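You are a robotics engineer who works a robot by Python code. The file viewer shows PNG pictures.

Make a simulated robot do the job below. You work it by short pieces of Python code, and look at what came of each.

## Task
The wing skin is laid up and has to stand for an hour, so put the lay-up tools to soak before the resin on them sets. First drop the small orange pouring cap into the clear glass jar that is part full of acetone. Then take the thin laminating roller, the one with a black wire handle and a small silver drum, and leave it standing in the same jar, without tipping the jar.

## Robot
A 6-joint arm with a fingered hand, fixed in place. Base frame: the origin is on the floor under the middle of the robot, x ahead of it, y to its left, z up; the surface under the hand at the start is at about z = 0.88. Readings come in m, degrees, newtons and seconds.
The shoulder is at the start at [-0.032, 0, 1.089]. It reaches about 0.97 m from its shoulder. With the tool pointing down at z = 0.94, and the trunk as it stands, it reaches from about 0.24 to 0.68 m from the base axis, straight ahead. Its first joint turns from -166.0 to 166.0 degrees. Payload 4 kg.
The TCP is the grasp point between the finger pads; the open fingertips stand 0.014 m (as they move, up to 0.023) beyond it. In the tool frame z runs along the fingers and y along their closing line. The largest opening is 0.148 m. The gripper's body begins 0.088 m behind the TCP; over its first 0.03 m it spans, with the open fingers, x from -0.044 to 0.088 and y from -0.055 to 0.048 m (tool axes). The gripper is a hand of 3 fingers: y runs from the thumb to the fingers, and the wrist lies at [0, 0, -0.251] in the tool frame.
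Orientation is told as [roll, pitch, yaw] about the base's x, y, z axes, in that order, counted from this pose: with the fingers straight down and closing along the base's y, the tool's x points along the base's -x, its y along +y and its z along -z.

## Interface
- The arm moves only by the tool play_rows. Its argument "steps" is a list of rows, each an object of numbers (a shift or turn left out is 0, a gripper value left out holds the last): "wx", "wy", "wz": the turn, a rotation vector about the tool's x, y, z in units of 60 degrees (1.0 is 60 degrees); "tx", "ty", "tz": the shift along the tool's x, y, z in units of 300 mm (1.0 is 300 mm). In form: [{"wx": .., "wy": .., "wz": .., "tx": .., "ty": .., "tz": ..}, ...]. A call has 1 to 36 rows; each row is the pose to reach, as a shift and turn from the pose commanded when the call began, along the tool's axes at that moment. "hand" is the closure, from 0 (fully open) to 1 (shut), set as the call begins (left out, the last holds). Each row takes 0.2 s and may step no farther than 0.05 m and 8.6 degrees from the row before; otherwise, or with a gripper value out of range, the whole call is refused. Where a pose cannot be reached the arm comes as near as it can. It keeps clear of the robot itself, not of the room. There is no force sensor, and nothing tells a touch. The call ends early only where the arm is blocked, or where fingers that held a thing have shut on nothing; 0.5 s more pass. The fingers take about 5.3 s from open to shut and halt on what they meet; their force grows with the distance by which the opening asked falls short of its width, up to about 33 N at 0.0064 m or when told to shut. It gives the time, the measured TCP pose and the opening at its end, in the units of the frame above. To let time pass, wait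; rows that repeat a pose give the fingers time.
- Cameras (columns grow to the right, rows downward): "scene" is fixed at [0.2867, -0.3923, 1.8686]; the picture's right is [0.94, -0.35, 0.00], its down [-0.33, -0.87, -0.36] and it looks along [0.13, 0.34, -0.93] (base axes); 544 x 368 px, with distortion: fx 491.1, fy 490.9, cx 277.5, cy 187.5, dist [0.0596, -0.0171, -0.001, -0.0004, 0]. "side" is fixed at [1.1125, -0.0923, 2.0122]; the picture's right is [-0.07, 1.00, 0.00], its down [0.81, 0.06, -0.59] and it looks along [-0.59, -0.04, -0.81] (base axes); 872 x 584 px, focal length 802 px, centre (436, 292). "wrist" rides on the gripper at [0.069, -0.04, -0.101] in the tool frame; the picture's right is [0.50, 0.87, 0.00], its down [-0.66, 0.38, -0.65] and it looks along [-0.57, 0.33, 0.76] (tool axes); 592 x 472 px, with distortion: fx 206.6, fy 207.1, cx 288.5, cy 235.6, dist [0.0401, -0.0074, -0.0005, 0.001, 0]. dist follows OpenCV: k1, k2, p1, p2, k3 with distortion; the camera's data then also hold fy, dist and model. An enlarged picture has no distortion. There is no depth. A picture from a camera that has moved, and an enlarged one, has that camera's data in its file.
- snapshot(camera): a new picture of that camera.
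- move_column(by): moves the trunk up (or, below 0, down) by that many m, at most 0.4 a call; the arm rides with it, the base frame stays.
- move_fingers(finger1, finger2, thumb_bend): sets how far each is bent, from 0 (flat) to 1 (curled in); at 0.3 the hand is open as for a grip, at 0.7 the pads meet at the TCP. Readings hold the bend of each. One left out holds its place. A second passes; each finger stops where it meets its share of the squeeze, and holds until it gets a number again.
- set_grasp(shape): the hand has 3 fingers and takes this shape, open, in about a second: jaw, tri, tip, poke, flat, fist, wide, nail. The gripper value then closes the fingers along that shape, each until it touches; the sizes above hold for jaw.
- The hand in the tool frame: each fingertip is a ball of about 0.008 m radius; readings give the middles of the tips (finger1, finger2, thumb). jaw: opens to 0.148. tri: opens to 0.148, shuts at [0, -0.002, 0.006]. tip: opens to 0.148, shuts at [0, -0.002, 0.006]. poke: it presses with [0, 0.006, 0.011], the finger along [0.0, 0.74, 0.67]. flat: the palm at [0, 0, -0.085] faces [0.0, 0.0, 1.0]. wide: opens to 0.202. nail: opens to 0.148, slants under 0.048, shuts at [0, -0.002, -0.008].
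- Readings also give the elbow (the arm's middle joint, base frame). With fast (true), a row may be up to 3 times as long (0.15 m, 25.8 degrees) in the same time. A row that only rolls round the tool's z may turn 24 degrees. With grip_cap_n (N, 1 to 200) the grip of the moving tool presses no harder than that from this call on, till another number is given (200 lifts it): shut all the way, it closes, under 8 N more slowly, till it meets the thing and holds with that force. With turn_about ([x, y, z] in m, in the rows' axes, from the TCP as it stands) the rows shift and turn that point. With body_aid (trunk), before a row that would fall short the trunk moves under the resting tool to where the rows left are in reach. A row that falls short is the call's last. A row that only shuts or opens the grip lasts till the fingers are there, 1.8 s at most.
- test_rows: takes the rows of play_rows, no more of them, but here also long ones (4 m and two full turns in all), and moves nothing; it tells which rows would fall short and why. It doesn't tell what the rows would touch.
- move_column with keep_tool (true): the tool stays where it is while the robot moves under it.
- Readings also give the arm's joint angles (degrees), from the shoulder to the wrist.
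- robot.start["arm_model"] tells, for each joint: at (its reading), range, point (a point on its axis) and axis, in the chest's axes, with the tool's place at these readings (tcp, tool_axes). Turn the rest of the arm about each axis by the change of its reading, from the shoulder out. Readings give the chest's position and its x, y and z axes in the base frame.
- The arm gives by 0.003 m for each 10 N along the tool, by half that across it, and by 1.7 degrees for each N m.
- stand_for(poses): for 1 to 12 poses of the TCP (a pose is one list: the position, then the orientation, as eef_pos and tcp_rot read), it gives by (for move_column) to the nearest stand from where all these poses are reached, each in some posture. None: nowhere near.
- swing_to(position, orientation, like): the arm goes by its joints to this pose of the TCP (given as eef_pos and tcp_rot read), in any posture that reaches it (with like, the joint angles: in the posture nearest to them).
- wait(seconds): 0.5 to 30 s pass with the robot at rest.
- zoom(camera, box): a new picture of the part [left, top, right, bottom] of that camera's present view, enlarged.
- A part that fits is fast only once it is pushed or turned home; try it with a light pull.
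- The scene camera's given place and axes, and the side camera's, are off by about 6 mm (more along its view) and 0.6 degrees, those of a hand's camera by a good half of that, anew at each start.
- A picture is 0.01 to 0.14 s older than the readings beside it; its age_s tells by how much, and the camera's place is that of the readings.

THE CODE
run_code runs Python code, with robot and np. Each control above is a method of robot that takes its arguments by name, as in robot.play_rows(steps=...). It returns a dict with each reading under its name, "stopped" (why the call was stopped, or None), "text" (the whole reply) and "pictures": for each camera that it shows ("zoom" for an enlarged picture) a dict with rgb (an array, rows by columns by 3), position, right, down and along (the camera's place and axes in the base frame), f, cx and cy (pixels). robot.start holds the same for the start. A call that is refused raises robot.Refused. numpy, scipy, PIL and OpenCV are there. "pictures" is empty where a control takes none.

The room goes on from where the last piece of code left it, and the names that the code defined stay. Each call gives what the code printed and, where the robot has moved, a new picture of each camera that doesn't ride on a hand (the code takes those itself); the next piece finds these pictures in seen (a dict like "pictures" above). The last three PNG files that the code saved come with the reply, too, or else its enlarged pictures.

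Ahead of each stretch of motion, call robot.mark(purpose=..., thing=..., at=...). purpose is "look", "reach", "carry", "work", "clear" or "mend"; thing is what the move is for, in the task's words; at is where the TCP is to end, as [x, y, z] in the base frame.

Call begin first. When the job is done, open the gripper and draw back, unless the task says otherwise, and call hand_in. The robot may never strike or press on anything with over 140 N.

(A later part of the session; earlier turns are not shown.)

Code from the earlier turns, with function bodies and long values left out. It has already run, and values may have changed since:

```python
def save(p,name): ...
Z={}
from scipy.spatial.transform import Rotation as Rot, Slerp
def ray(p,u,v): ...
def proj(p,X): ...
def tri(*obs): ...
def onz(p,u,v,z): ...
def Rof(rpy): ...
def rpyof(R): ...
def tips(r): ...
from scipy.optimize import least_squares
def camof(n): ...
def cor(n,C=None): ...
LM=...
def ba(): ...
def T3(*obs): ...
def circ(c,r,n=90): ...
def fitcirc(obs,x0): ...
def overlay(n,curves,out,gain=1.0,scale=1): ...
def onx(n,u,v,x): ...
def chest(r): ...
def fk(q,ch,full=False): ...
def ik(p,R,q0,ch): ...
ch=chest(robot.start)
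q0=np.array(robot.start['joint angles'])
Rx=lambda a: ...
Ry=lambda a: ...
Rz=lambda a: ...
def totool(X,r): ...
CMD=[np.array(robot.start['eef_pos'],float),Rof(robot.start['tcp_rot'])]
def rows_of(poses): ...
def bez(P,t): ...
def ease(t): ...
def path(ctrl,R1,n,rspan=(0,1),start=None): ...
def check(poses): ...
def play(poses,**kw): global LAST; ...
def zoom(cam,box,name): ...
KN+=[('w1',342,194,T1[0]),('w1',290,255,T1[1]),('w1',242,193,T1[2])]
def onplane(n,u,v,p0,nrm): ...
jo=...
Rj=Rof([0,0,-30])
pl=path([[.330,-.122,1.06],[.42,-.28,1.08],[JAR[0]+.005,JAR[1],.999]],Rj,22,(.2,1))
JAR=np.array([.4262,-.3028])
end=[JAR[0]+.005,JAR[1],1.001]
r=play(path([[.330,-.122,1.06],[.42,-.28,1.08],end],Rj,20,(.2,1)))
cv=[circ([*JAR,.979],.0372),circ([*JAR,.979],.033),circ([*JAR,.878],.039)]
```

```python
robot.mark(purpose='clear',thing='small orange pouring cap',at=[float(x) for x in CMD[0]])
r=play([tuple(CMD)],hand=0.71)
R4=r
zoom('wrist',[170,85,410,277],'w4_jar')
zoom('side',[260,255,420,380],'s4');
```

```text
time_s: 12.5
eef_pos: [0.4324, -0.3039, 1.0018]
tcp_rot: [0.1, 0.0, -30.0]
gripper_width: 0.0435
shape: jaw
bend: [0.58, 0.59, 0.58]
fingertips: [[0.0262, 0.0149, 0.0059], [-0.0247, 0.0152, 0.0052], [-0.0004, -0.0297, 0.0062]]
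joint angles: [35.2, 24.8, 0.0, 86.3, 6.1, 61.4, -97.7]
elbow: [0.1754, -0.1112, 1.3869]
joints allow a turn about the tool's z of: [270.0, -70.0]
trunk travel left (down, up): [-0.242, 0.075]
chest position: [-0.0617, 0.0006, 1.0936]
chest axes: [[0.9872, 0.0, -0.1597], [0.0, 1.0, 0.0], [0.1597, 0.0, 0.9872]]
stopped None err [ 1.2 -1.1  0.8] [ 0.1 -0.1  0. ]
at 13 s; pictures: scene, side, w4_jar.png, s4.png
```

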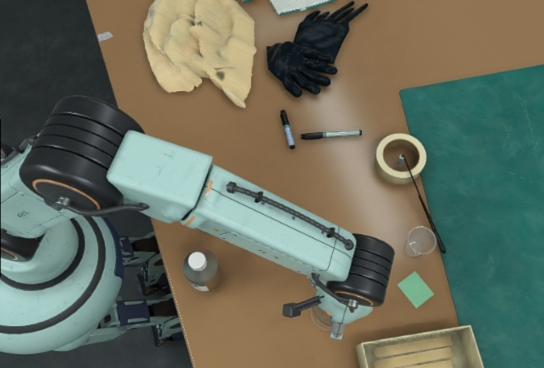

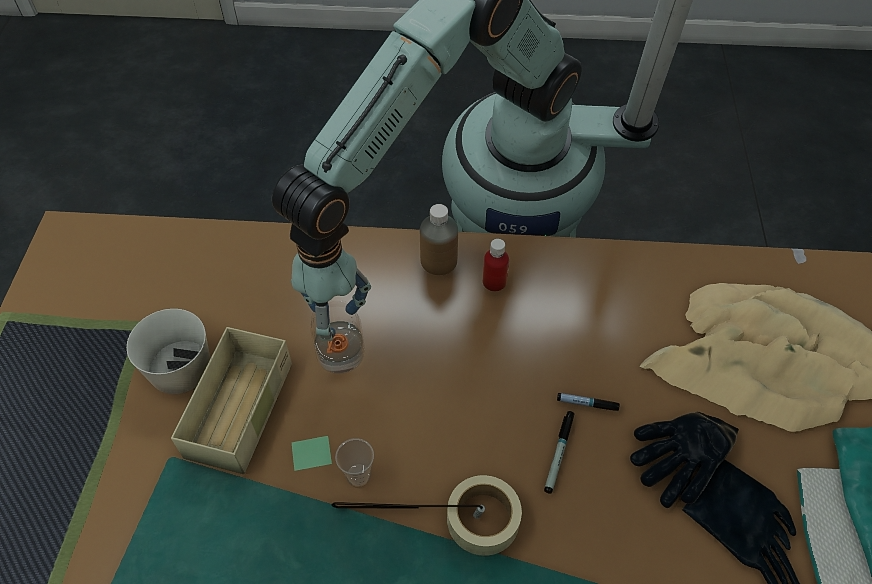

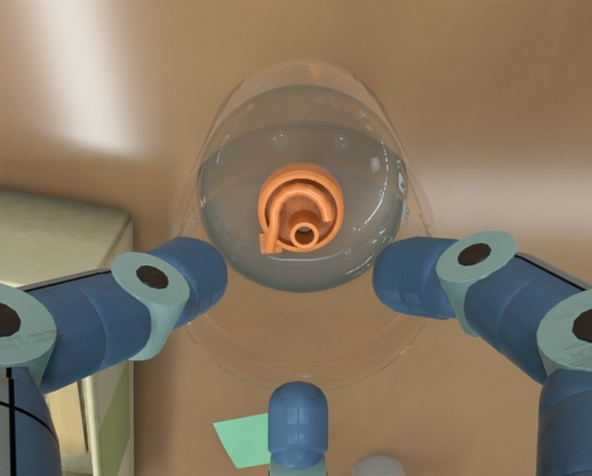

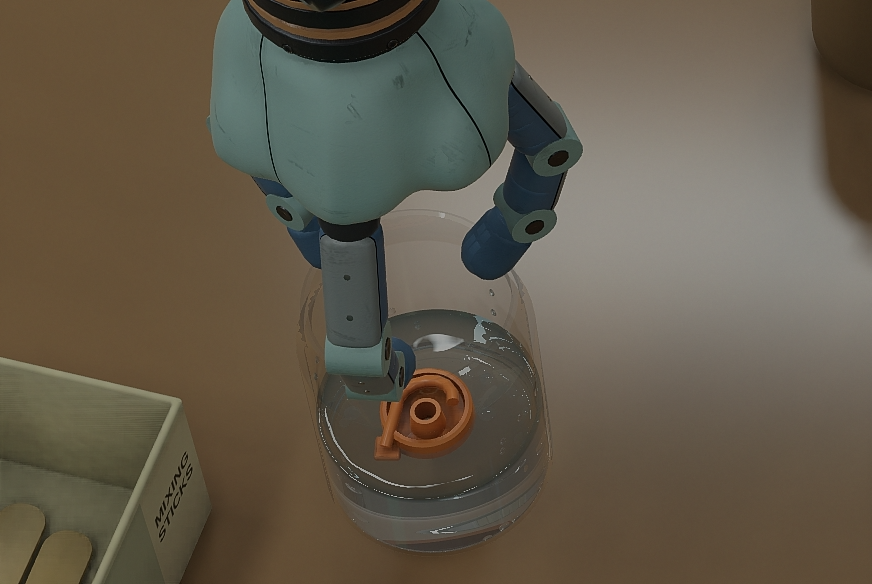

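```python
LM['n1'].append(('w3_jar',213,423)); LM['n4'].append(('w3_jar',237,469))
LM['wend']=[('s_handle',744,311),('c_handle',228,106),('w3_cup',456,284)]
LM['htip']=[('s_handle',53,292),('c_handle',331,342),('w3_cup',73,240)]
LM['spout3']=[('w3_jar',308,362),('s3',404,288)]
LM.pop('tape'); LM['cup']=LM['cup'][:2]
ba()
CUP,_=fitcirc([('s_note',439,255),('s_note',744,235),('s_note',596,104),('s_note',590,387),('c_note',191,93),('c_note',298,93),('c_note',244,42),('c_note',244,146),('w3_cup',105,318),('w3_cup',310,314),('w3_cup',210,262),('w3_cup',205,371)],[.636,-.246,.946,.03]); print('cup',CUP,_)
jo=[('c_jar',278,44),('c_jar',403,165),('c_jar',362,75),('c_jar',200,77),('c_jar',382,237),('s_jar',213,133),('s_jar',140,160),('s_jar',290,160),('w3_jar',300,165),('w3_jar',405,352),('w3_jar',360,381),('w3_jar',235,377),('w3_jar',205,355)]
J,_=fitcirc(jo,[.425,-.303,.978,.037]); print('jar',J,_)
X=T3(*LM['wend'])[0][0]
for lab,n,u,v in [('up','w3_cup',100,262),('up','w3_cup',330,283),('up','w3_cup',430,292),('up','w3_cup',484,301),('low','w3_cup',100,221),('low','w3_cup',330,263),('low','w3_cup',455,284),('upmid','s_handle',500,293),('lowmid','s_handle',500,310)]:
    print(lab,onx(n,u,v,X))
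zoom('side',[260,255,420,380],'s4b');zoom('wrist',[170,85,410,277],'w4b');
```

```text
cost 16.649176403279842
side [-7.1  0.6  5.9] [-0.16  0.06  0.05]
scene [-1.9 -0.5  5.2] [ 0.33 -0.01 -0.28]
wrist [-2.5  2.3 -1. ] [ 0.3   0.05 -0.05]
n1 (array([ 0.5899, -0.3558,  0.8769]), [0.0003, 0.0005, 0.0001, 0.0004])
n2 (array([ 0.575 , -0.3017,  0.8773]), [0.0003, 0.0003, 0.0004])
n3 (array([ 0.6202, -0.2893,  0.8776]), [0.0001, 0.0001, 0.0001])
n4 (array([ 0.6349, -0.3435,  0.8771]), [0.0001, 0.0001, 0.0002, 0.0])
p1band (array([0.4945, 0.104 , 0.8874]), [0.0006, 0.0007, 0.0002])
p1end (array([0.4881, 0.0563, 0.8869]), [0.0003, 0.0006, 0.0003])
p2band (array([0.5658, 0.0556, 0.8885]), [0.001, 0.0008, 0.0004])
p2end (array([0.6407, 0.0348, 0.8851]), [0.0007, 0.0005, 0.0003])
drumtop (array([ 0.6897, -0.064 ,  0.9178]), [0.0006, 0.0009, 0.0009])
cup (array([ 0.6363, -0.2472,  0.9471]), [0.0001, 0.0001])
spout (array([ 0.3286, -0.1167,  0.8954]), [0.0002, 0.0002, 0.0002])
caprim (array([ 0.3281, -0.1225,  0.8877]), [0.0001, 0.0005, 0.0004])
tabc (array([ 0.3485, -0.109 ,  0.884 ]), [0.0001, 0.0001, 0.0002])
wend (array([ 0.6897, -0.1525,  0.905 ]), [0.0006, 0.0005, 0.0001])
htip (array([ 0.6884, -0.2781,  0.8894]), [0.0004, 0.0002, 0.0004])
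spout3 (array([ 0.4367, -0.301 ,  1.0011]), [0.0001, 0.0001])
s_hand [ 4.4 -0.3]
s_hand [ 2.4 -6.7]
c_hand [ 1.5 -2.2]
c_hand [-1.7 -0.9]
w1 [-3.6 -2.2]
w1 [-0.8 -2.2]
w1 [0.2 1. ]
cup [ 0.6364 -0.2472  0.947   0.0278] [-0.6 -0.1 -0.1 -0.4 -0.4  0.3  0.1  0.2 -0.2 -0.3  0.9  0.7]
jar [ 0.4283 -0.3017  0.9833  0.0358] [-0.  -0.2 -0.   0.6  0.4  0.2 -0.2  0.  -0.5 -0.1 -0.3  0.2  0. ]
up [ 0.6897 -0.2691  0.8969]
up [ 0.6897 -0.1939  0.9047]
up [ 0.6897 -0.162   0.908 ]
up [ 0.6897 -0.1454  0.9112]
low [ 0.6897 -0.2679  0.8812]
low [ 0.6897 -0.1923  0.8974]
low [ 0.6897 -0.1529  0.9051]
upmid [ 0.6897 -0.1958  0.9062]
lowmid [ 0.6897 -0.1962  0.8979]
at 13 s; pictures: s4b.png, w4b.png
```

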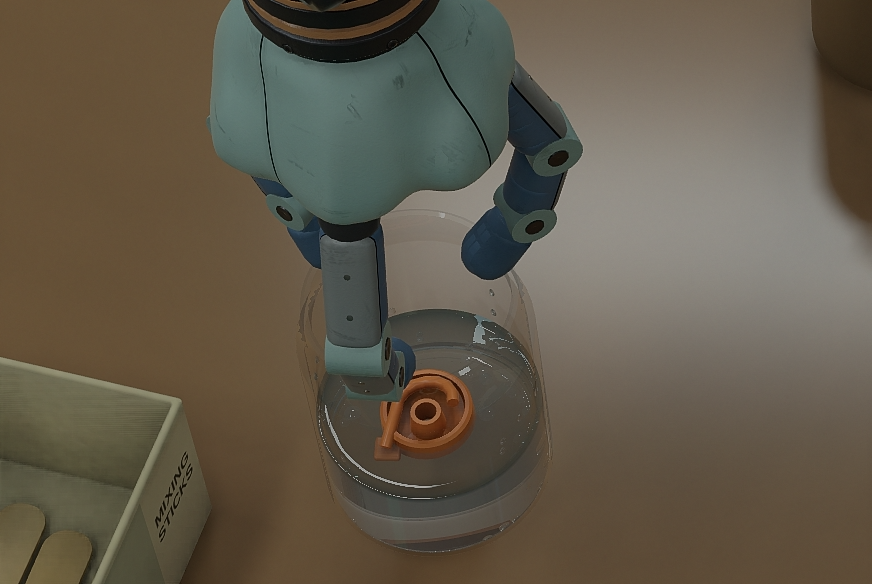

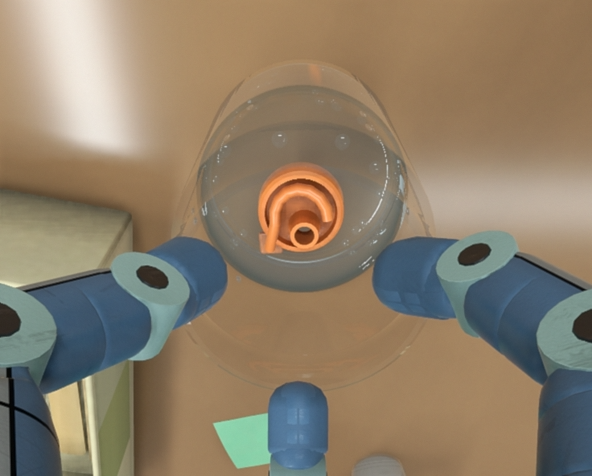

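```python
def handpts(rt):
    j2=(np.interp(rt,[.008,.02,.0326,.082],[.045,.053,.058,.065]),np.interp(rt,[.008,.0326,.082],[-.039,-.0434,-.048]))
    j3=(np.interp(rt,[.008,.0326,.082],[.023,.040,.077]),np.interp(rt,[.008,.0326,.082],[-.012,-.0155,-.017]))
    chain=[((.036,-.09),.012),(j2,.012),(j3,.0105),((rt,.006),.0085)]
    P=[]
    for ang in (30,150,270):
        c,s=np.cos(np.radians(ang)),np.sin(np.radians(ang))
        for (a,ra),(b,rb) in zip(chain,chain[1:]):
            for t in np.linspace(0,1,10):
                r=a[0]*(1-t)+b[0]*t; P.append([r*c,r*s,a[1]*(1-t)+b[1]*t,ra*(1-t)+rb*t])
    P+=[[.069,-.04,-.105,.024],[.045,-.026,-.115,.015],[0,0,-.125,.052],[0,0,-.18,.045],[0,0,-.251,.065]]
    return np.array(P)
def cyl_dist(P,c,r,ztop):
    dr=np.hypot(P[:,0]-c[0],P[:,1]-c[1])-r; dz=P[:,2]-ztop
    return np.where((dr<0)&(dz<0),np.maximum(dr,dz),np.hypot(np.maximum(dr,0),np.maximum(dz,0)))
JAR=np.array([.428,-.3017]); RIM=.983
OBS={'cup':(CUP[:2],.028,.948),'tape':([.691,-.059],.0525,.916),'jar':(JAR,.036,RIM),'jarbody':(JAR,.0395,.968),'big':([.2247,-.1535],.033,1.016),'red':([.2646,-.0534],.022,.986),'table':([.5,0],5,.879),'box':([.55,-.47],.12,.946)}
def clear(p,R,rt):
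    H=handpts(rt); P=np.array(p)+H[:,:3]@R.T
    return {k:round(float((cyl_dist(P,*o)-H[:,3]).min()),4) for k,o in OBS.items()}
def Rgr(b,dl,yaw=0): return Rx(8)@Ry(-b)@Rx(dl)@Rof([0,0,-90+yaw])
PIN=np.array([0,-.003,.0055])
def mid(y): return np.array([.6894,y,.9015+(y+.195)*np.tan(np.radians(8.5))])
for y in (-.19,-.195):
  for b,dl in ((12,0),(14,0),(16,0),(14,8),(16,8)):
    R=Rgr(b,dl); p=mid(y)-R@PIN; c=clear(p,R,.024)
    print(y,b,dl,p.round(4),c['cup'],c['tape'],c['table'],ik(p,R,q0,ch)[0].round(0),robot.test_rows(steps=rows_of([(p+[0,0,.07],R),(p,R)]))['text'][:150].split('\n')[0])
```

```text
-0.19 12 0 [ 0.6912 -0.1908  0.9082] 0.011 0.0438 0.0099 [ 19.  60.   0.  34.  15.  69. -22.] every row is in reach
-0.19 14 0 [ 0.691  -0.1908  0.9083] 0.011 0.0439 0.0092 [ 19.  57.   0.  40.  17.  64. -24.] every row is in reach
-0.19 16 0 [ 0.6908 -0.1909  0.9083] 0.0112 0.0441 0.0085 [ 19.  55.   0.  45.  18.  60. -25.] every row is in reach
-0.19 14 8 [ 0.691  -0.1916  0.9081] 0.0022 0.0487 0.0093 [ 22.  62.   0.  31.  25.  72. -28.] every row is in reach
-0.19 16 8 [ 0.6908 -0.1916  0.9081] 0.0022 0.0488 0.0086 [ 22.  59.   0.  38.  26.  67. -30.] every row is in reach
-0.195 12 0 [ 0.6912 -0.1958  0.9074] 0.006 0.048 0.0092 [ 19.  61.   0.  33.  15.  70. -22.] every row is in reach
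-0.195 14 0 [ 0.691  -0.1958  0.9075] 0.006 0.0481 0.0085 [ 20.  58.   0.  39.  17.  64. -24.] every row is in reach
-0.195 16 0 [ 0.6908 -0.1959  0.9076] 0.0062 0.0483 0.0078 [ 20.  55.   0.  44.  18.  60. -26.] every row is in reach
-0.195 14 8 [ 0.691  -0.1966  0.9073] -0.0028 0.0535 0.0085 [ 22.  63.   0.  29.  25.  73. -28.] every row is in reach
-0.195 16 8 [ 0.6908 -0.1966  0.9074] -0.0024 0.0535 0.0078 [ 23.  60.   0.  36.  26.  68. -30.] every row is in reach
at 13 s; pictures: scene, side
```

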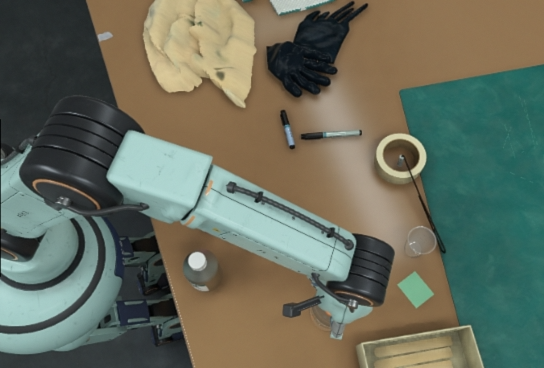

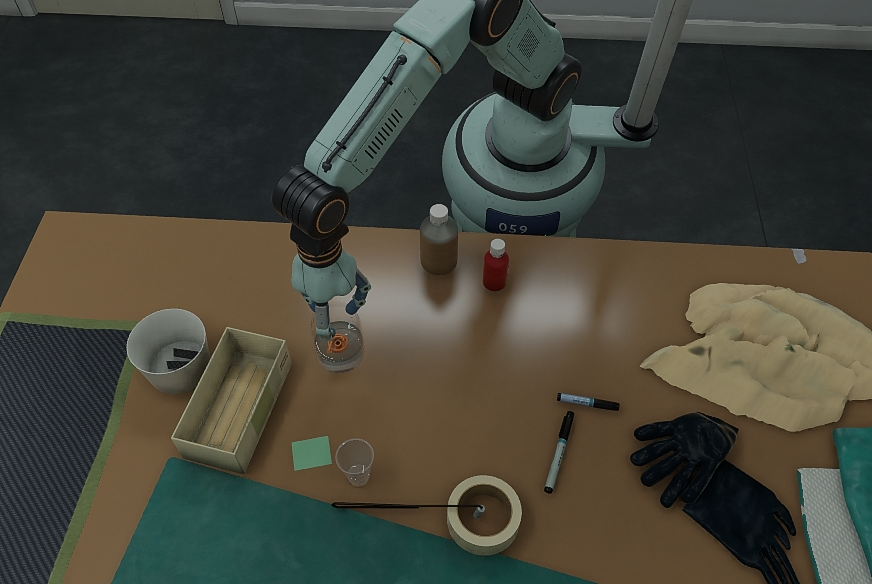

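```python
Rg=Rgr(12,0); pg=mid(-.192)-Rg@PIN; print(pg)
pre=pg+[-.002,.003,.038]
pl=path([[.45,-.29,1.06],[.675,-.165,1.06],pre],Rg,16,(0.05,.85))
check(pl)
cl=[clear(p,R,.03) for p,R in pl]
mins={k:min(c[k] for c in cl) for k in OBS}; print(mins)
if min(v for k,v in mins.items() if k!='jar')>0.008 and mins['jar']>=cl[0]['jar']-1e-4:
    robot.mark(purpose='reach',thing='thin laminating roller',at=[float(x) for x in pg])
    r=play(pl,hand=0.76); R5=r
    Z['w5']=robot.snapshot(camera='wrist')['pictures']['wrist']; save(Z['w5'],'w5.png')
    zoom('wrist',[190,110,390,270],'w5z')
    zoom('side',[320,420,500,540],'s5');
```

```text
[ 0.69119093 -0.19283553  0.90789347]
max step 0.0316 7.3
every row is in reach
fingertips at the last pose, as now bent (base frame): [[0.705, -0.165, 0.948], [0.705, -0.215, 0.941], [0.661, -0.189, 0.935]]
{'cup': 0.0189, 'tape': 0.0529, 'jar': 0.0069, 'jarbody': 0.0219, 'big': 0.1628, 'red': 0.2175, 'table': 0.0464, 'box': 0.0785}
time_s: 16.4
eef_pos: [0.689, -0.1899, 0.9466]
tcp_rot: [12.1, 8.1, -90.0]
gripper_width: 0.0354
shape: jaw
bend: [0.6, 0.61, 0.6]
fingertips: [[0.0222, 0.0129, 0.0063], [-0.0219, 0.0126, 0.0055], [0.0004, -0.0254, 0.0058]]
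joint angles: [19.2, 57.8, 0.0, 32.1, 15.1, 72.9, -21.3]
elbow: [0.3079, -0.1104, 1.2055]
joints allow a turn about the tool's z of: [190.0, -150.0]
trunk travel left (down, up): [-0.242, 0.075]
chest position: [-0.0617, 0.0005, 1.0936]
chest axes: [[0.9872, 0.0, -0.1597], [0.0, 1.0, 0.0001], [0.1597, -0.0001, 0.9872]]
stopped None err [-0.2 -0.1  0.7] [ 0.1 -0.1 -0. ]
at 16 s; pictures: scene, side, w5.png, w5z.png, s5.png
```

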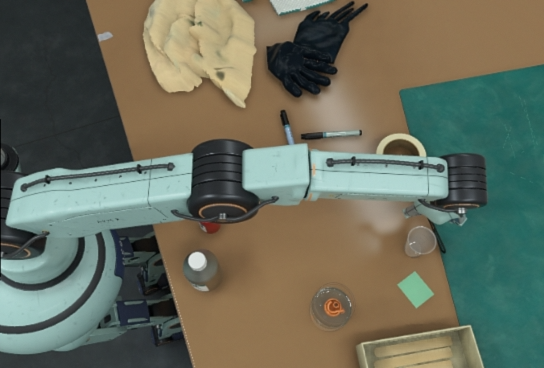

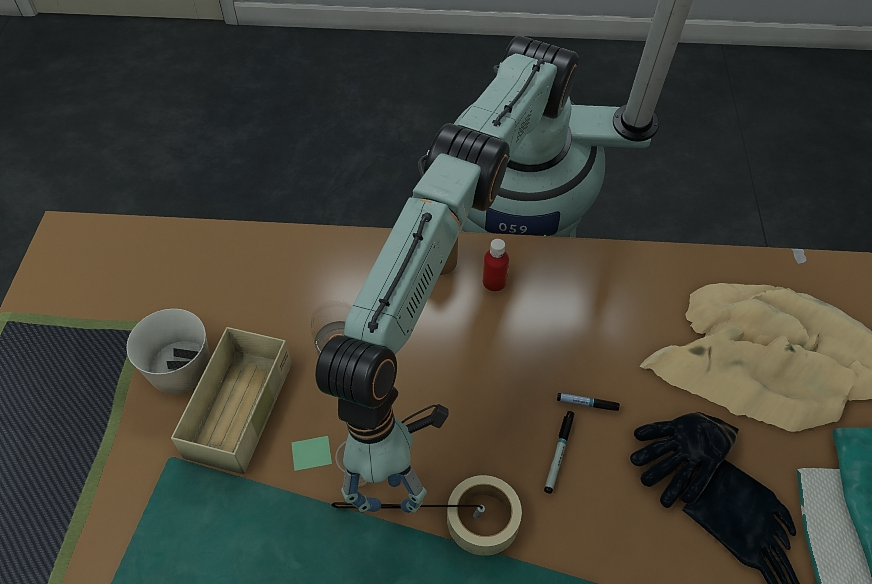

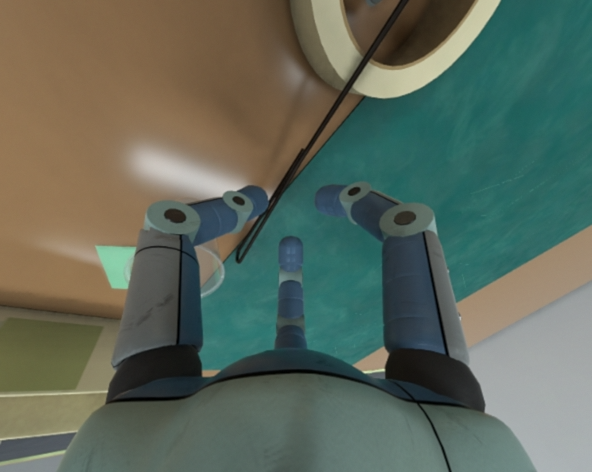

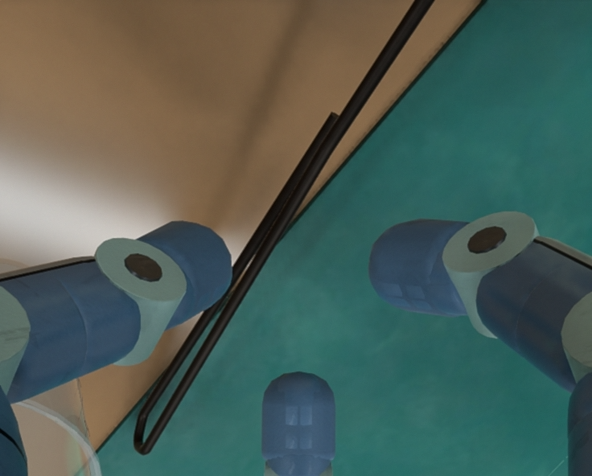

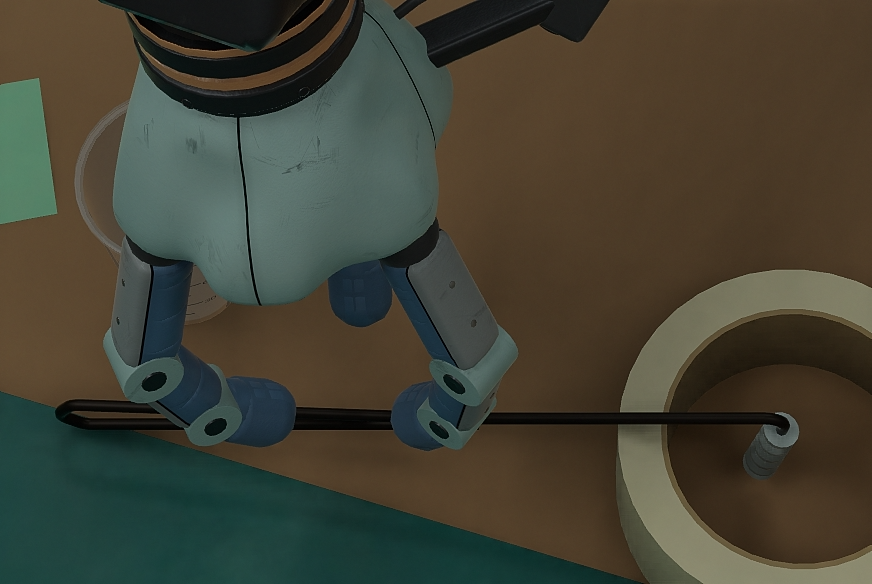

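```python
T5=tips(R5); print(proj(cor('s5'),T5),proj(cor('w5z'),T5))
print(T3(('s_handle',744,311),('w5z',334,114)),T3(('s_handle',53,292),('w5z',140,454)))
LM['wend'].append(('w5z',334,114))
KN+=[('s5',421,418,T5[0]),('s5',265,415,T5[1]),('s5',360,297,T5[2])]
ba()
X=T3(*LM['wend'])[0][0]
for lab,n,u,v in [('up','w3_cup',330,283),('low','w3_cup',330,263),('upmid','s_handle',520,293),('lowmid','s_handle',520,310)]:
    print(lab,onx(n,u,v,X))
print(onz(cor('w5z'),424,0,.915),onz(cor('w5z'),262,256,.905),onz(cor('w5z'),152,441,.898))
print('cup rim pts',[ (onz(cor('w5'),u,v,.947), np.hypot(*(onz(cor('w5'),u,v,.947)[:2]-CUP[:2])).round(4)) for u,v in [(225,272),(205,247),(124,270),(135,250)]])
```

```text
[[417.9678256  412.3132068 ]
 [265.4614896  408.00841728]
 [360.23573047 297.02852112]] [[419.06392621 267.44138614]
 [305.93099773 405.896622  ]
 [201.07105188 267.15848017]]
(array([ 0.6892, -0.1532,  0.9044]), [0.0012, 0.0012]) (array([ 0.6897, -0.2784,  0.8946]), [0.001, 0.001])
cost 18.028120619879353
side [-7.  -0.2  7.7] [-0.18  0.05  0.19]
scene [-2.1 -0.4  5.9] [ 0.32 -0.   -0.18]
wrist [-2.1  2.1 -1. ] [ 0.3  -0.08  0.01]
n1 (array([ 0.5888, -0.3561,  0.8775]), [0.0003, 0.0005, 0.0001, 0.0005])
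n2 (array([ 0.574 , -0.3021,  0.8778]), [0.0003, 0.0003, 0.0004])
n3 (array([ 0.6192, -0.2898,  0.8782]), [0.0001, 0.0001, 0.0001])
n4 (array([ 0.6338, -0.3439,  0.8777]), [0.0001, 0.0001, 0.0001, 0.0001])
p1band (array([0.4945, 0.1034, 0.8874]), [0.0007, 0.0007, 0.0002])
p1end (array([0.488 , 0.0558, 0.887 ]), [0.0004, 0.0006, 0.0003])
p2band (array([0.5656, 0.0548, 0.8887]), [0.0009, 0.0008, 0.0003])
p2end (array([0.6404, 0.0339, 0.8853]), [0.0007, 0.0005, 0.0002])
drumtop (array([ 0.6891, -0.0649,  0.9181]), [0.0006, 0.0009, 0.0009])
cup (array([ 0.6354, -0.2477,  0.9475]), [0.0002, 0.0002])
spout (array([ 0.3284, -0.1169,  0.8955]), [0.0002, 0.0002, 0.0001])
caprim (array([ 0.3279, -0.1227,  0.8878]), [0.0002, 0.0006, 0.0005])
tabc (array([ 0.3483, -0.1092,  0.8842]), [0.0001, 0.0001, 0.0001])
wend (array([ 0.6889, -0.1535,  0.9053]), [0.0009, 0.0003, 0.0001, 0.0005])
htip (array([ 0.6873, -0.2788,  0.8898]), [0.0004, 0.0002, 0.0004])
spout3 (array([ 0.436 , -0.3009,  1.0016]), [0.0001, 0.0001])
s_hand [ 4.3 -0.1]
s_hand [ 3.4 -7. ]
c_hand [ 1.3 -2.8]
c_hand [-2.2 -1.8]
w1 [-3.9 -1.8]
w1 [-0.9 -1.9]
w1 [-0.   1.5]
s5 [-0.8 -2.1]
s5 [ 2.5 -3.1]
s5 [2.2 3.5]
up [ 0.6889 -0.1948  0.905 ]
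low [ 0.6889 -0.1931  0.8977]
upmid [ 0.6889 -0.1928  0.9075]
lowmid [ 0.6889 -0.1932  0.8992]
[ 0.6902 -0.1262  0.915 ] [ 0.6897 -0.193   0.905 ] [ 0.6893 -0.2692  0.898 ]
cup rim pts [(array([ 0.6624, -0.2396,  0.947 ]), np.float64(0.0271)), (array([ 0.6447, -0.2218,  0.947 ]), np.float64(0.0267)), (array([ 0.6093, -0.2496,  0.947 ]), np.float64(0.0272)), (array([ 0.6124, -0.2332,  0.947 ]), np.float64(0.0278))]
at 16 s; pictures: none, as the robot has not moved
```

```python
pg2=pg+[0,.0003,-.0004]
robot.mark(purpose='reach',thing='thin laminating roller',at=[float(x) for x in pg2])
r=play(path([pg2],Rg,6))
zoom('wrist',[210,150,370,278],'w6a')
if r['stopped'] is None and np.linalg.norm(np.array(r['eef_pos'])-pg)<0.0025:
    r=play([tuple(CMD)],hand=1.0,grip_cap_n=20); R6=r
zoom('wrist',[210,150,370,278],'w6z')
zoom('side',[320,430,500,550],'s6');
```

```text
time_s: 18.0
eef_pos: [0.6901, -0.1929, 0.9076]
tcp_rot: [12.1, 8.0, -90.0]
gripper_width: 0.0354
shape: jaw
bend: [0.6, 0.61, 0.6]
fingertips: [[0.0222, 0.0129, 0.0063], [-0.0219, 0.0126, 0.0055], [0.0004, -0.0254, 0.0058]]
joint angles: [19.2, 59.6, 0.0, 34.8, 15.5, 68.4, -22.5]
elbow: [0.3122, -0.1124, 1.1928]
joints allow a turn about the tool's z of: [190.0, -150.0]
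trunk travel left (down, up): [-0.242, 0.075]
chest position: [-0.0617, 0.0006, 1.0936]
chest axes: [[0.9872, 0.0, -0.1598], [0.0, 1.0, 0.0], [0.1598, 0.0, 0.9872]]
stopped None err [-1.1 -0.4  0.1] [ 0.  -0.1 -0. ]
time_s: 19.8
eef_pos: [0.6897, -0.193, 0.908]
tcp_rot: [12.1, 8.0, -90.0]
gripper_width: 0.0027
shape: jaw
bend: [0.71, 0.71, 0.69]
fingertips: [[0.0034, 0.0041, 0.0051], [-0.0059, 0.004, 0.0048], [0.0002, -0.0079, 0.0048]]
joint angles: [19.2, 59.6, 0.0, 34.9, 15.5, 68.5, -22.6]
elbow: [0.3118, -0.1121, 1.1901]
joints allow a turn about the tool's z of: [190.0, -150.0]
trunk travel left (down, up): [-0.242, 0.075]
chest position: [-0.0618, 0.0006, 1.0936]
chest axes: [[0.9872, 0.0, -0.1596], [0.0, 1.0, 0.0], [0.1596, 0.0, 0.9872]]
stopped None err [-1.5 -0.5  0.5] [ 0.  -0.1 -0. ]
at 20 s; pictures: scene, side, w6a.png, w6z.png, s6.png
```

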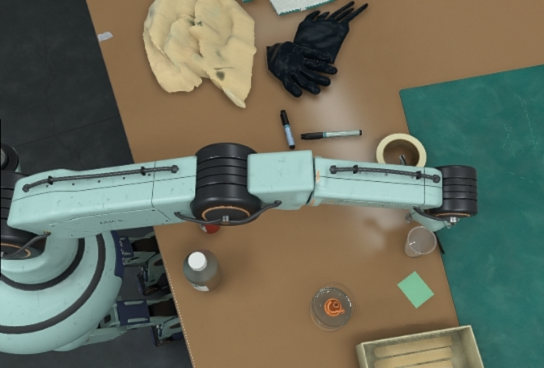

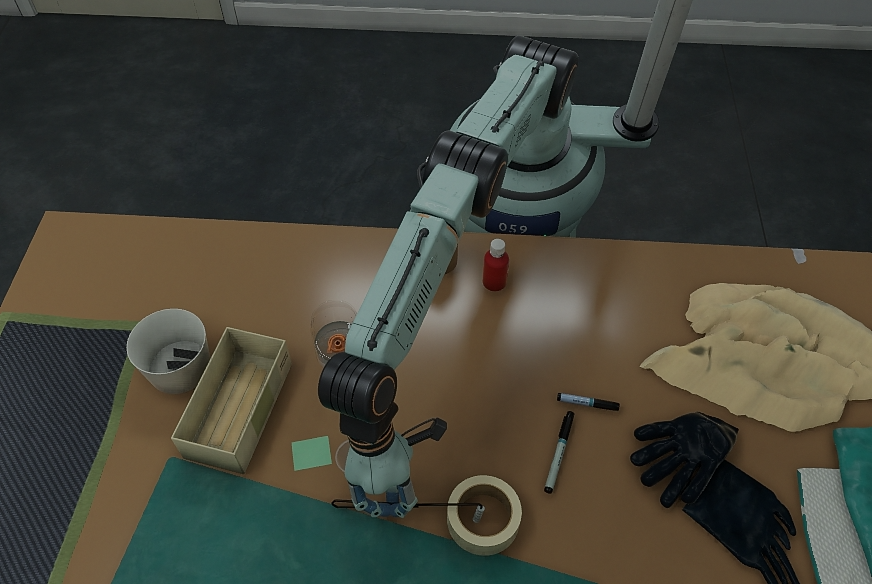

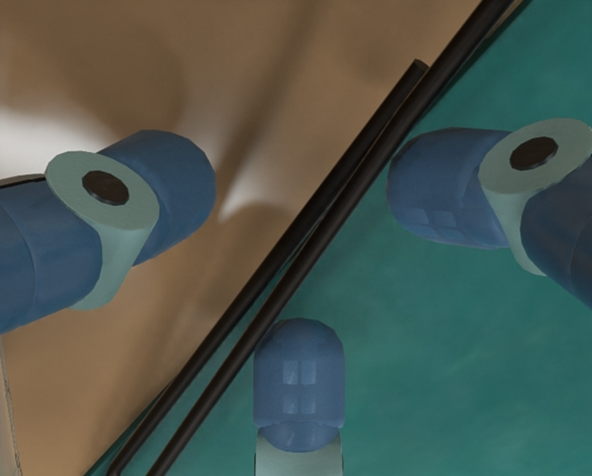

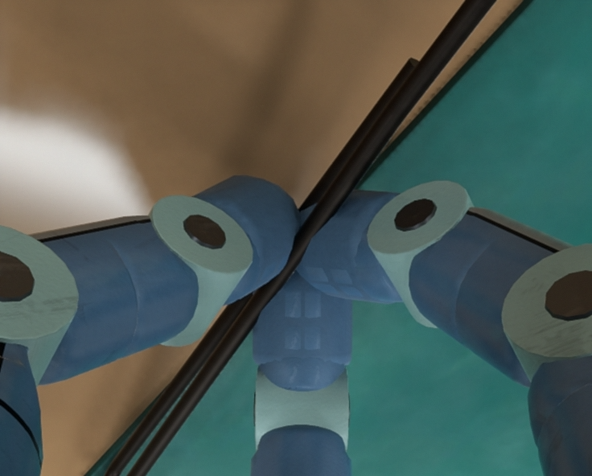

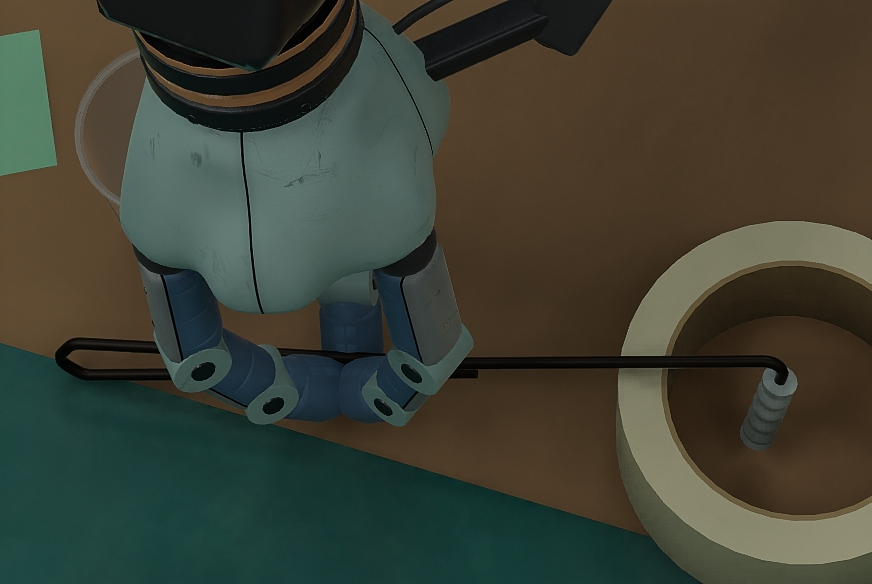

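```python
up=np.array([.680,-.190,.995])
pl=path([pg2+[0,.002,.05],up],Rg,9)
check(pl)
robot.mark(purpose='carry',thing='thin laminating roller',at=[float(x) for x in up])
r=play(pl); R7=r
Z['w7']=robot.snapshot(camera='wrist')['pictures']['wrist']; save(Z['w7'],'w7.png')
zoom('wrist',[210,150,370,278],'w7z')
zoom('side',[300,390,510,540],'s7');
```

```text
max step 0.0147 0.0
every row is in reach
fingertips at the last pose, as now bent (base frame): [[0.685, -0.186, 0.993], [0.685, -0.196, 0.991], [0.672, -0.19, 0.989]]
time_s: 21.9
eef_pos: [0.6799, -0.1921, 0.9957]
tcp_rot: [12.2, 8.0, -90.0]
gripper_width: 0.0034
shape: jaw
bend: [0.71, 0.71, 0.69]
fingertips: [[0.0034, 0.0041, 0.0051], [-0.0053, 0.0036, 0.0039], [0.0002, -0.0079, 0.0048]]
joint angles: [19.7, 53.7, 0.0, 32.7, 14.9, 76.3, -20.8]
elbow: [0.2994, -0.1077, 1.2257]
joints allow a turn about the tool's z of: [190.0, -150.0]
trunk travel left (down, up): [-0.242, 0.075]
chest position: [-0.0618, 0.0006, 1.0936]
chest axes: [[0.9872, 0.0, -0.1596], [0.0, 1.0, 0.0], [0.1596, 0.0, 0.9872]]
stopped None err [-0.1 -2.1  0.7] [ 0.  -0.2 -0. ]
at 22 s; pictures: scene, side, w7.png, w7z.png, s7.png
```

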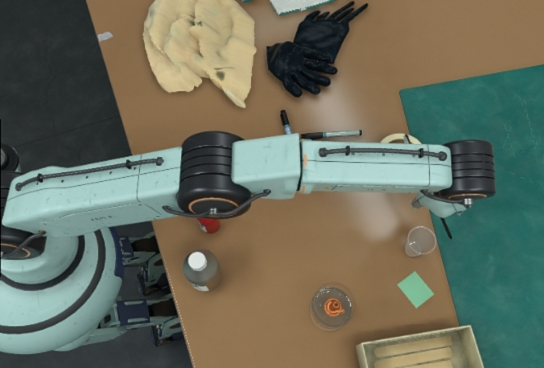

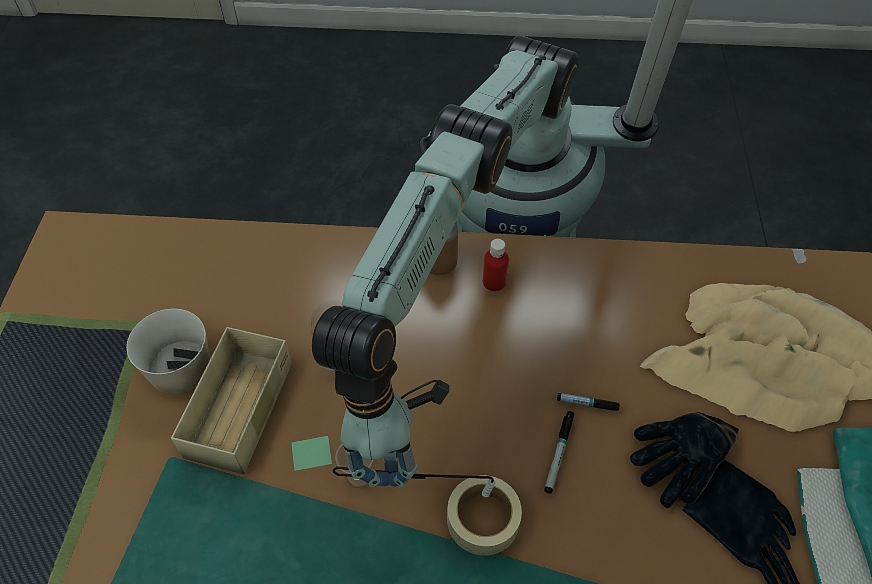

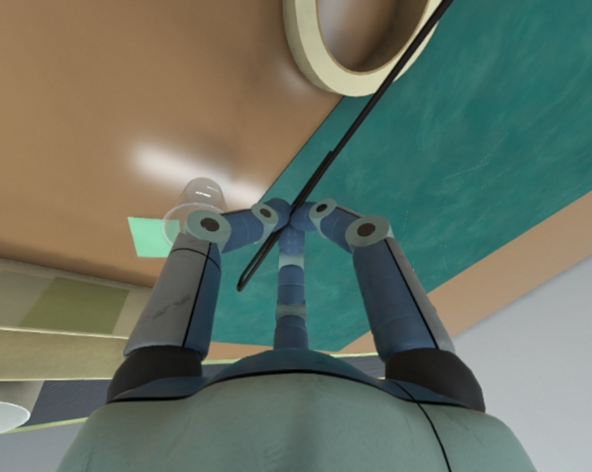

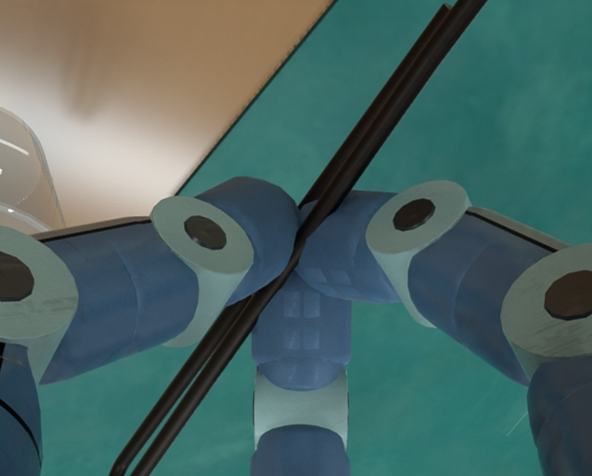

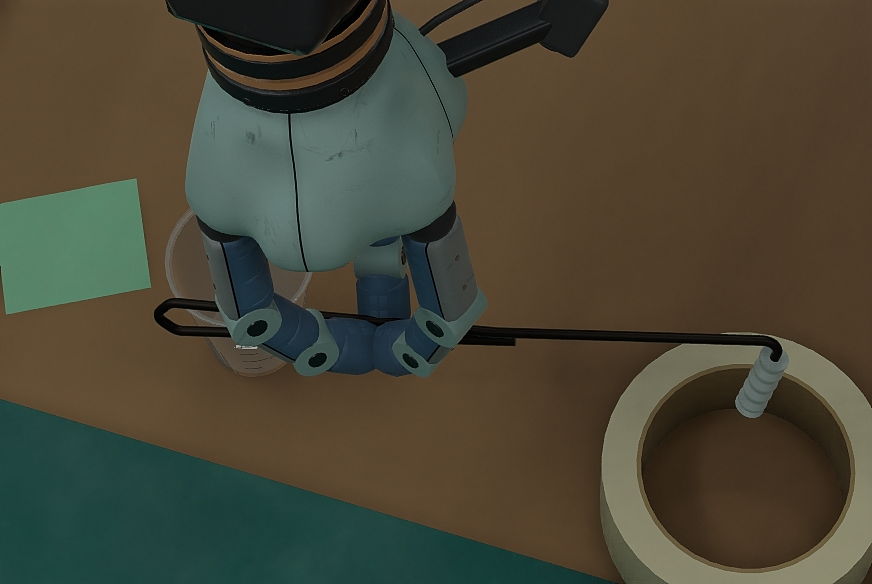

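```python
import time
a=robot.zoom(camera='wrist',box=[190,100,430,292]); Z['w7b']=a['pictures']['zoom']; print(a['text'][:300])
time.sleep(1.0)
b=robot.zoom(camera='wrist',box=[190,100,430,292]); Z['w7c']=b['pictures']['zoom']; print(b['text'][:300])
save(Z['w7b'],'w7b.png');save(Z['w7c'],'w7c.png')
print('wend6',totool(T3(('w6z',413,60),('s6',477,372))[0],R6))
print('wend7',totool(T3(('w7z',448,6),('s7',515,341))[0],R7))
zoom('wrist',[265,190,325,238],'w7d');save(Z['w7d'],'w7d.png')
```

```text
2.50 times; it has an f, cx and cy of its own
2.50 times; it has an f, cx and cy of its own
wend6 [ 0.0388 -0.0033  0.0066]
wend7 [ 0.0473 -0.003   0.0117]
at 22 s; pictures: w7b.png, w7c.png, w7d.png
```

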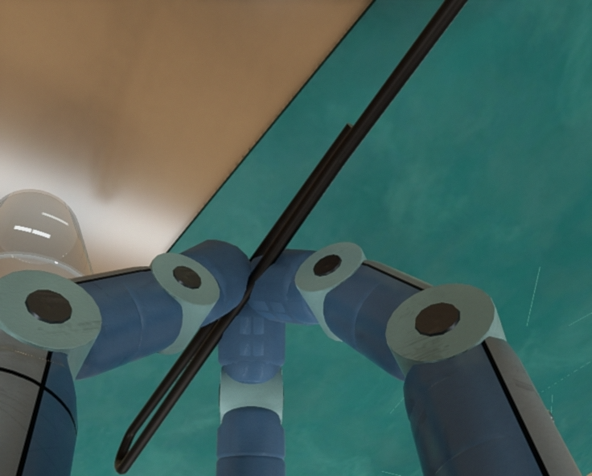

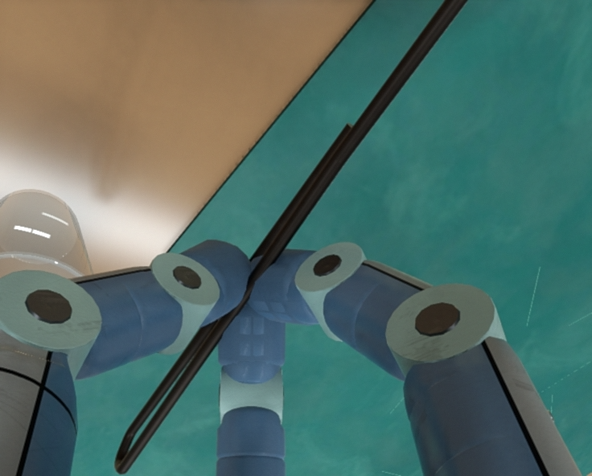

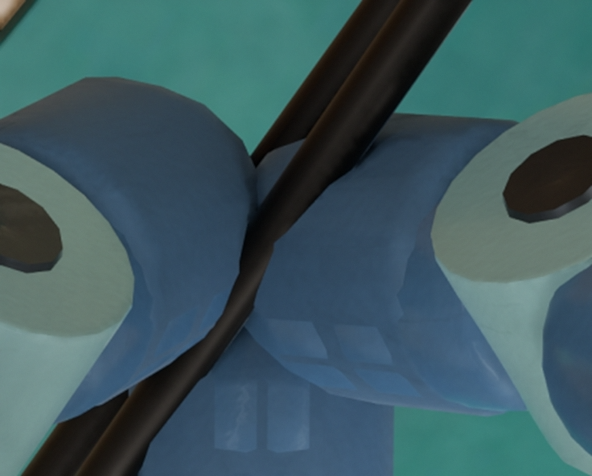

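```python
# roller model: origin where shaft and drum axes meet, x toward drum end, z along the drum
sl=np.radians(10.0); dS=np.array([0,np.cos(sl),np.sin(sl)]); mS=np.array([0,np.sin(sl),-np.cos(sl)]); nS=np.cross(mS,dS)
RS=np.stack([dS,nS,mS],1)
dt=T3(*LM['drumtop'])[0]; db=T3(('s_drum',384,293),('c_drum',256,212))[0]; we=T3(*LM['wend'])[0]; ht=T3(*LM['htip'])[0]
sh=onx('s_drum',195,234,.689)
O=dt-mS*((dt-sh)@mS)
RM={k:(v-O)@RS for k,v in dict(dt=dt,db=db,we=we,ht=ht,sh=sh).items()}
for k in RM: RM[k][1]=0; print(k,RM[k].round(4))
def fitroller(obs,lines,R_init,p_init):
    def res(x):
        R=Rot.from_rotvec(x[3:]).as_matrix()@R_init; o=[]
        for k,n,u,v in obs:
            oo,d=ray(cor(n),u,v); o+=list(np.cross(x[:3]+R@RM[k]-oo,d)*1000)
        for n,u,v in lines:
            oo,d=ray(cor(n),u,v); c=np.cross(d,R[:,0]); o.append((x[:3]-oo)@c/np.linalg.norm(c)*1000)
        return np.array(o)
    s=least_squares(res,np.concatenate([p_init,np.zeros(3)]),x_scale=.001); print('rms',np.sqrt(np.mean(s.fun**2)).round(2))
    return s.x[:3],Rot.from_rotvec(s.x[3:]).as_matrix()@R_init
def inhand(pr,Rr,r):
    Rt=Rof(r['tcp_rot']); t=Rt.T@(pr-np.array(r['eef_pos'])); Q=Rt.T@Rr
    print('in hand',t.round(4),np.degrees(Rot.from_matrix(Q).as_rotvec()).round(1)); return t,Q
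pr,Rr=fitroller([('we','w7z',448,6),('we','s7',515,341),('ht','w7b',120,472),('ht','s7',155,313),('dt','s7',773,359),('db','s7',750,404)],[('w7',447,3),('s7',700,338)],Rg,CMD[0]+Rg[:,0]*.14)
tH,QH=inhand(pr,Rr,R7)
def rollerpts():
    P=[[x,0,0,.0018] for x in np.linspace(0,-.095,30)]
    P+=[[x,0,-.006*t,.0018] for t,x in zip(np.linspace(0,1,40),np.linspace(-.095,-.212,40))]
    P+=[[x,0,.004+.007*t,.0018] for t,x in zip(np.linspace(0,1,40),np.linspace(-.09,-.212,40))]
    P+=[[0,0,z,.0055] for z in np.linspace(.01,.036,6)]
    return np.array(P)
RP=rollerpts()
def jarin(P,rad):
    r=np.hypot(P[:,0]-JAR[0],P[:,1]-JAR[1]); z=P[:,2]
    ri=np.interp(z,[.884,.89,.965,.975],[.033,.036,.036,.0325])
    d=np.where(z<RIM,ri-r,np.hypot(z-RIM,np.maximum(0,np.maximum(.0325-r,r-.036))))
    return d-rad
def relpose(az,phi,psi,foot,tH,QH,gap=.002,bottom=.883):
    # az: heading of the drum; phi: handle leans away from hand; psi: handle leans to the fingers' side
    h=np.array([np.cos(np.radians(az)),np.sin(np.radians(az)),0]); d=np.array([0,0,-1.]); n=np.cross(h,d)
    R=np.stack([d,n,h],1)@Rz(-psi)@Ry(phi)
    P=RP[:,:3]@R.T; o=np.array([*JAR,0])+h*foot[0]+n*foot[1]; o[2]=bottom+gap-(P[:,2]-RP[:,3]).min()
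    Rt=R@QH.T; return o-Rt@tH,Rt,o,R
for phi,psi,foot in [(0,0,(-.018,0)),(0,20,(-.018,-.014)),(5,22,(-.018,-.014)),(10,22,(-.018,-.014)),(15,20,(-.018,-.012)),(20,12,(-.018,-.01)),(10,-22,(-.018,.014)),(28,0,(-.02,0))]:
    p,Rt,o,R=relpose(-75,phi,psi,foot,tH,QH); P=o+RP[:,:3]@R.T; dj=jarin(P,RP[:,3])
    c=clear(p,Rt,.02)
    print(phi,psi,p.round(3),'dir',(-R[:,0]).round(2),'low',dj[P[:,2]<.93].min().round(4),'rim',dj[P[:,2]>.95].min().round(4),'hand',clear(p,Rt,.008)['jar'],c['jar'],c['red'],c['table'],ik(p,Rt,[16,22,0,109,-79,56,43],ch)[0].round(0))
```

```text
dt [-0.      0.      0.0079]
db [-0.0099  0.      0.0354]
we [-0.0895  0.      0.0051]
ht [-0.2156  0.     -0.0014]
sh [-0.0459  0.      0.    ]
rms 0.44
in hand [ 0.1372 -0.0004  0.0087] [-0.6 -2.2  1.2]
0 0 [ 0.426 -0.28   1.028] dir [-0. -0.  1.] low 0.0125 rim 0.0127 hand 0.011 0.0071 0.0284 0.0607 [   5.   29.    0.  125. -108.   82.   73.]
0 20 [ 0.457 -0.272  1.018] dir [0.33 0.09 0.94] low 0.0077 rim 0.0037 hand 0.0106 0.0061 0.0557 0.069 [   4.   33.    0.  118. -106.   82.   50.]
5 22 [ 0.465 -0.282  1.019] dir [0.38 0.01 0.92] low 0.0071 rim 0.0061 hand 0.0098 0.006 0.077 0.0806 [   5.   32.    0.  115. -102.   77.   43.]
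10 22 [ 0.467 -0.294  1.021] dir [ 0.4  -0.07  0.91] low 0.0066 rim 0.0086 hand 0.0087 0.0052 0.0967 0.0862 [  6.  30.   0. 113. -99.  72.  38.]
15 20 [ 0.467 -0.306  1.024] dir [ 0.39 -0.16  0.91] low 0.0079 rim 0.0085 hand 0.0088 0.0053 0.1156 0.0934 [  8.  28.   0. 111. -95.  67.  35.]
20 12 [ 0.454 -0.321  1.029] dir [ 0.28 -0.28  0.92] low 0.0103 rim 0.0116 hand 0.0102 0.0063 0.1252 0.1059 [ 12.  23.   0. 114. -94.  59.  39.]
10 -22 [ 0.396 -0.313  1.024] dir [-0.31 -0.26  0.91] low 0.0066 rim 0.0086 hand 0.0101 0.0068 0.0296 0.0642 [  13.   21.    0.  133. -118.   68.   97.]
28 0 [ 0.442 -0.341  1.03 ] dir [ 0.12 -0.45  0.88] low 0.0142 rim 0.0051 hand 0.0207 0.0157 0.1457 0.1197 [ 18.  18.   0. 116. -93.  45.  44.]
at 22 s; pictures: none, as the robot has not moved
```

```python
zoom('scene',[295,280,370,335],'c7jar'); zoom('side',[285,295,395,380],'s7jar')
for rr in (.033,.035,.037): print(rr,onx('s_jar',232,461,JAR[0]+rr))
J,_=fitcirc(jo,[.425,-.303,.978,.037]); print('jar',J); JAR=J[:2].copy()
RP=np.vstack([RP[:-6],[[*(RM['dt']*(1-t)+RM['db']*t),.0055] for t in np.linspace(0,1,6)]])
for phi,psi,foot in [(26,0,(-.017,-.012)),(24,8,(-.018,-.013)),(24,14,(-.018,-.013)),(23,18,(-.018,-.013)),(26,10,(-.018,-.013)),(20,22,(-.018,-.013))]:
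  for az in (-70,):
    p,Rt,o,R=relpose(az,phi,psi,foot,tH,QH); P=o+RP[:,:3]@R.T; dj=jarin(P,RP[:,3])
    c=clear(p,Rt,.02)
    print(phi,psi,p.round(3),'dir',(-R[:,0]).round(2),'low',dj[P[:,2]<.93].min().round(4),'rim',dj[P[:,2]>.95].min().round(4),'hand',clear(p,Rt,.008)['jar'],c['jar'],c['red'],c['table'],ik(p,Rt,[16,22,0,109,-79,56,43],ch)[0].round(0))
```

```text
0.033 [ 0.461  -0.2998  0.8771]
0.035 [ 0.463  -0.2992  0.8806]
0.037 [ 0.465  -0.2986  0.8841]
jar [ 0.4276 -0.3017  0.9838  0.0357]
26 0 [ 0.433 -0.342  1.022] dir [ 0.15 -0.41  0.9 ] low 0.0079 rim -0.0008 hand 0.0106 0.0054 0.1205 0.1087 [  20.   17.    0.  122. -106.   44.   53.]
24 8 [ 0.447 -0.332  1.021] dir [ 0.26 -0.34  0.9 ] low 0.0076 rim 0.004 hand 0.0048 -0.0009 0.119 0.103 [  16.   20.    0.  118. -100.   50.   44.]
24 14 [ 0.459 -0.327  1.018] dir [ 0.35 -0.31  0.89] low 0.0072 rim 0.0017 hand 0.0011 -0.0028 0.1266 0.0978 [ 14.  23.   0. 114. -95.  53.  35.]
23 18 [ 0.467 -0.322  1.016] dir [ 0.4  -0.27  0.88] low 0.0071 rim 0.0 hand 0.0007 -0.0027 0.1272 0.093 [ 12.  25.   0. 112. -94.  56.  31.]
26 10 [ 0.452 -0.334  1.02 ] dir [ 0.3  -0.36  0.89] low 0.0075 rim 0.001 hand 0.0045 -0.001 0.1311 0.1027 [ 16.  21.   0. 116. -96.  49.  37.]
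20 22 [ 0.473 -0.313  1.013] dir [ 0.45 -0.2   0.87] low 0.0072 rim -0.0012 hand 0.0022 -0.0001 0.1189 0.0863 [ 10.  27.   0. 112. -95.  61.  30.]
at 22 s; pictures: c7jar.png, s7jar.png
```

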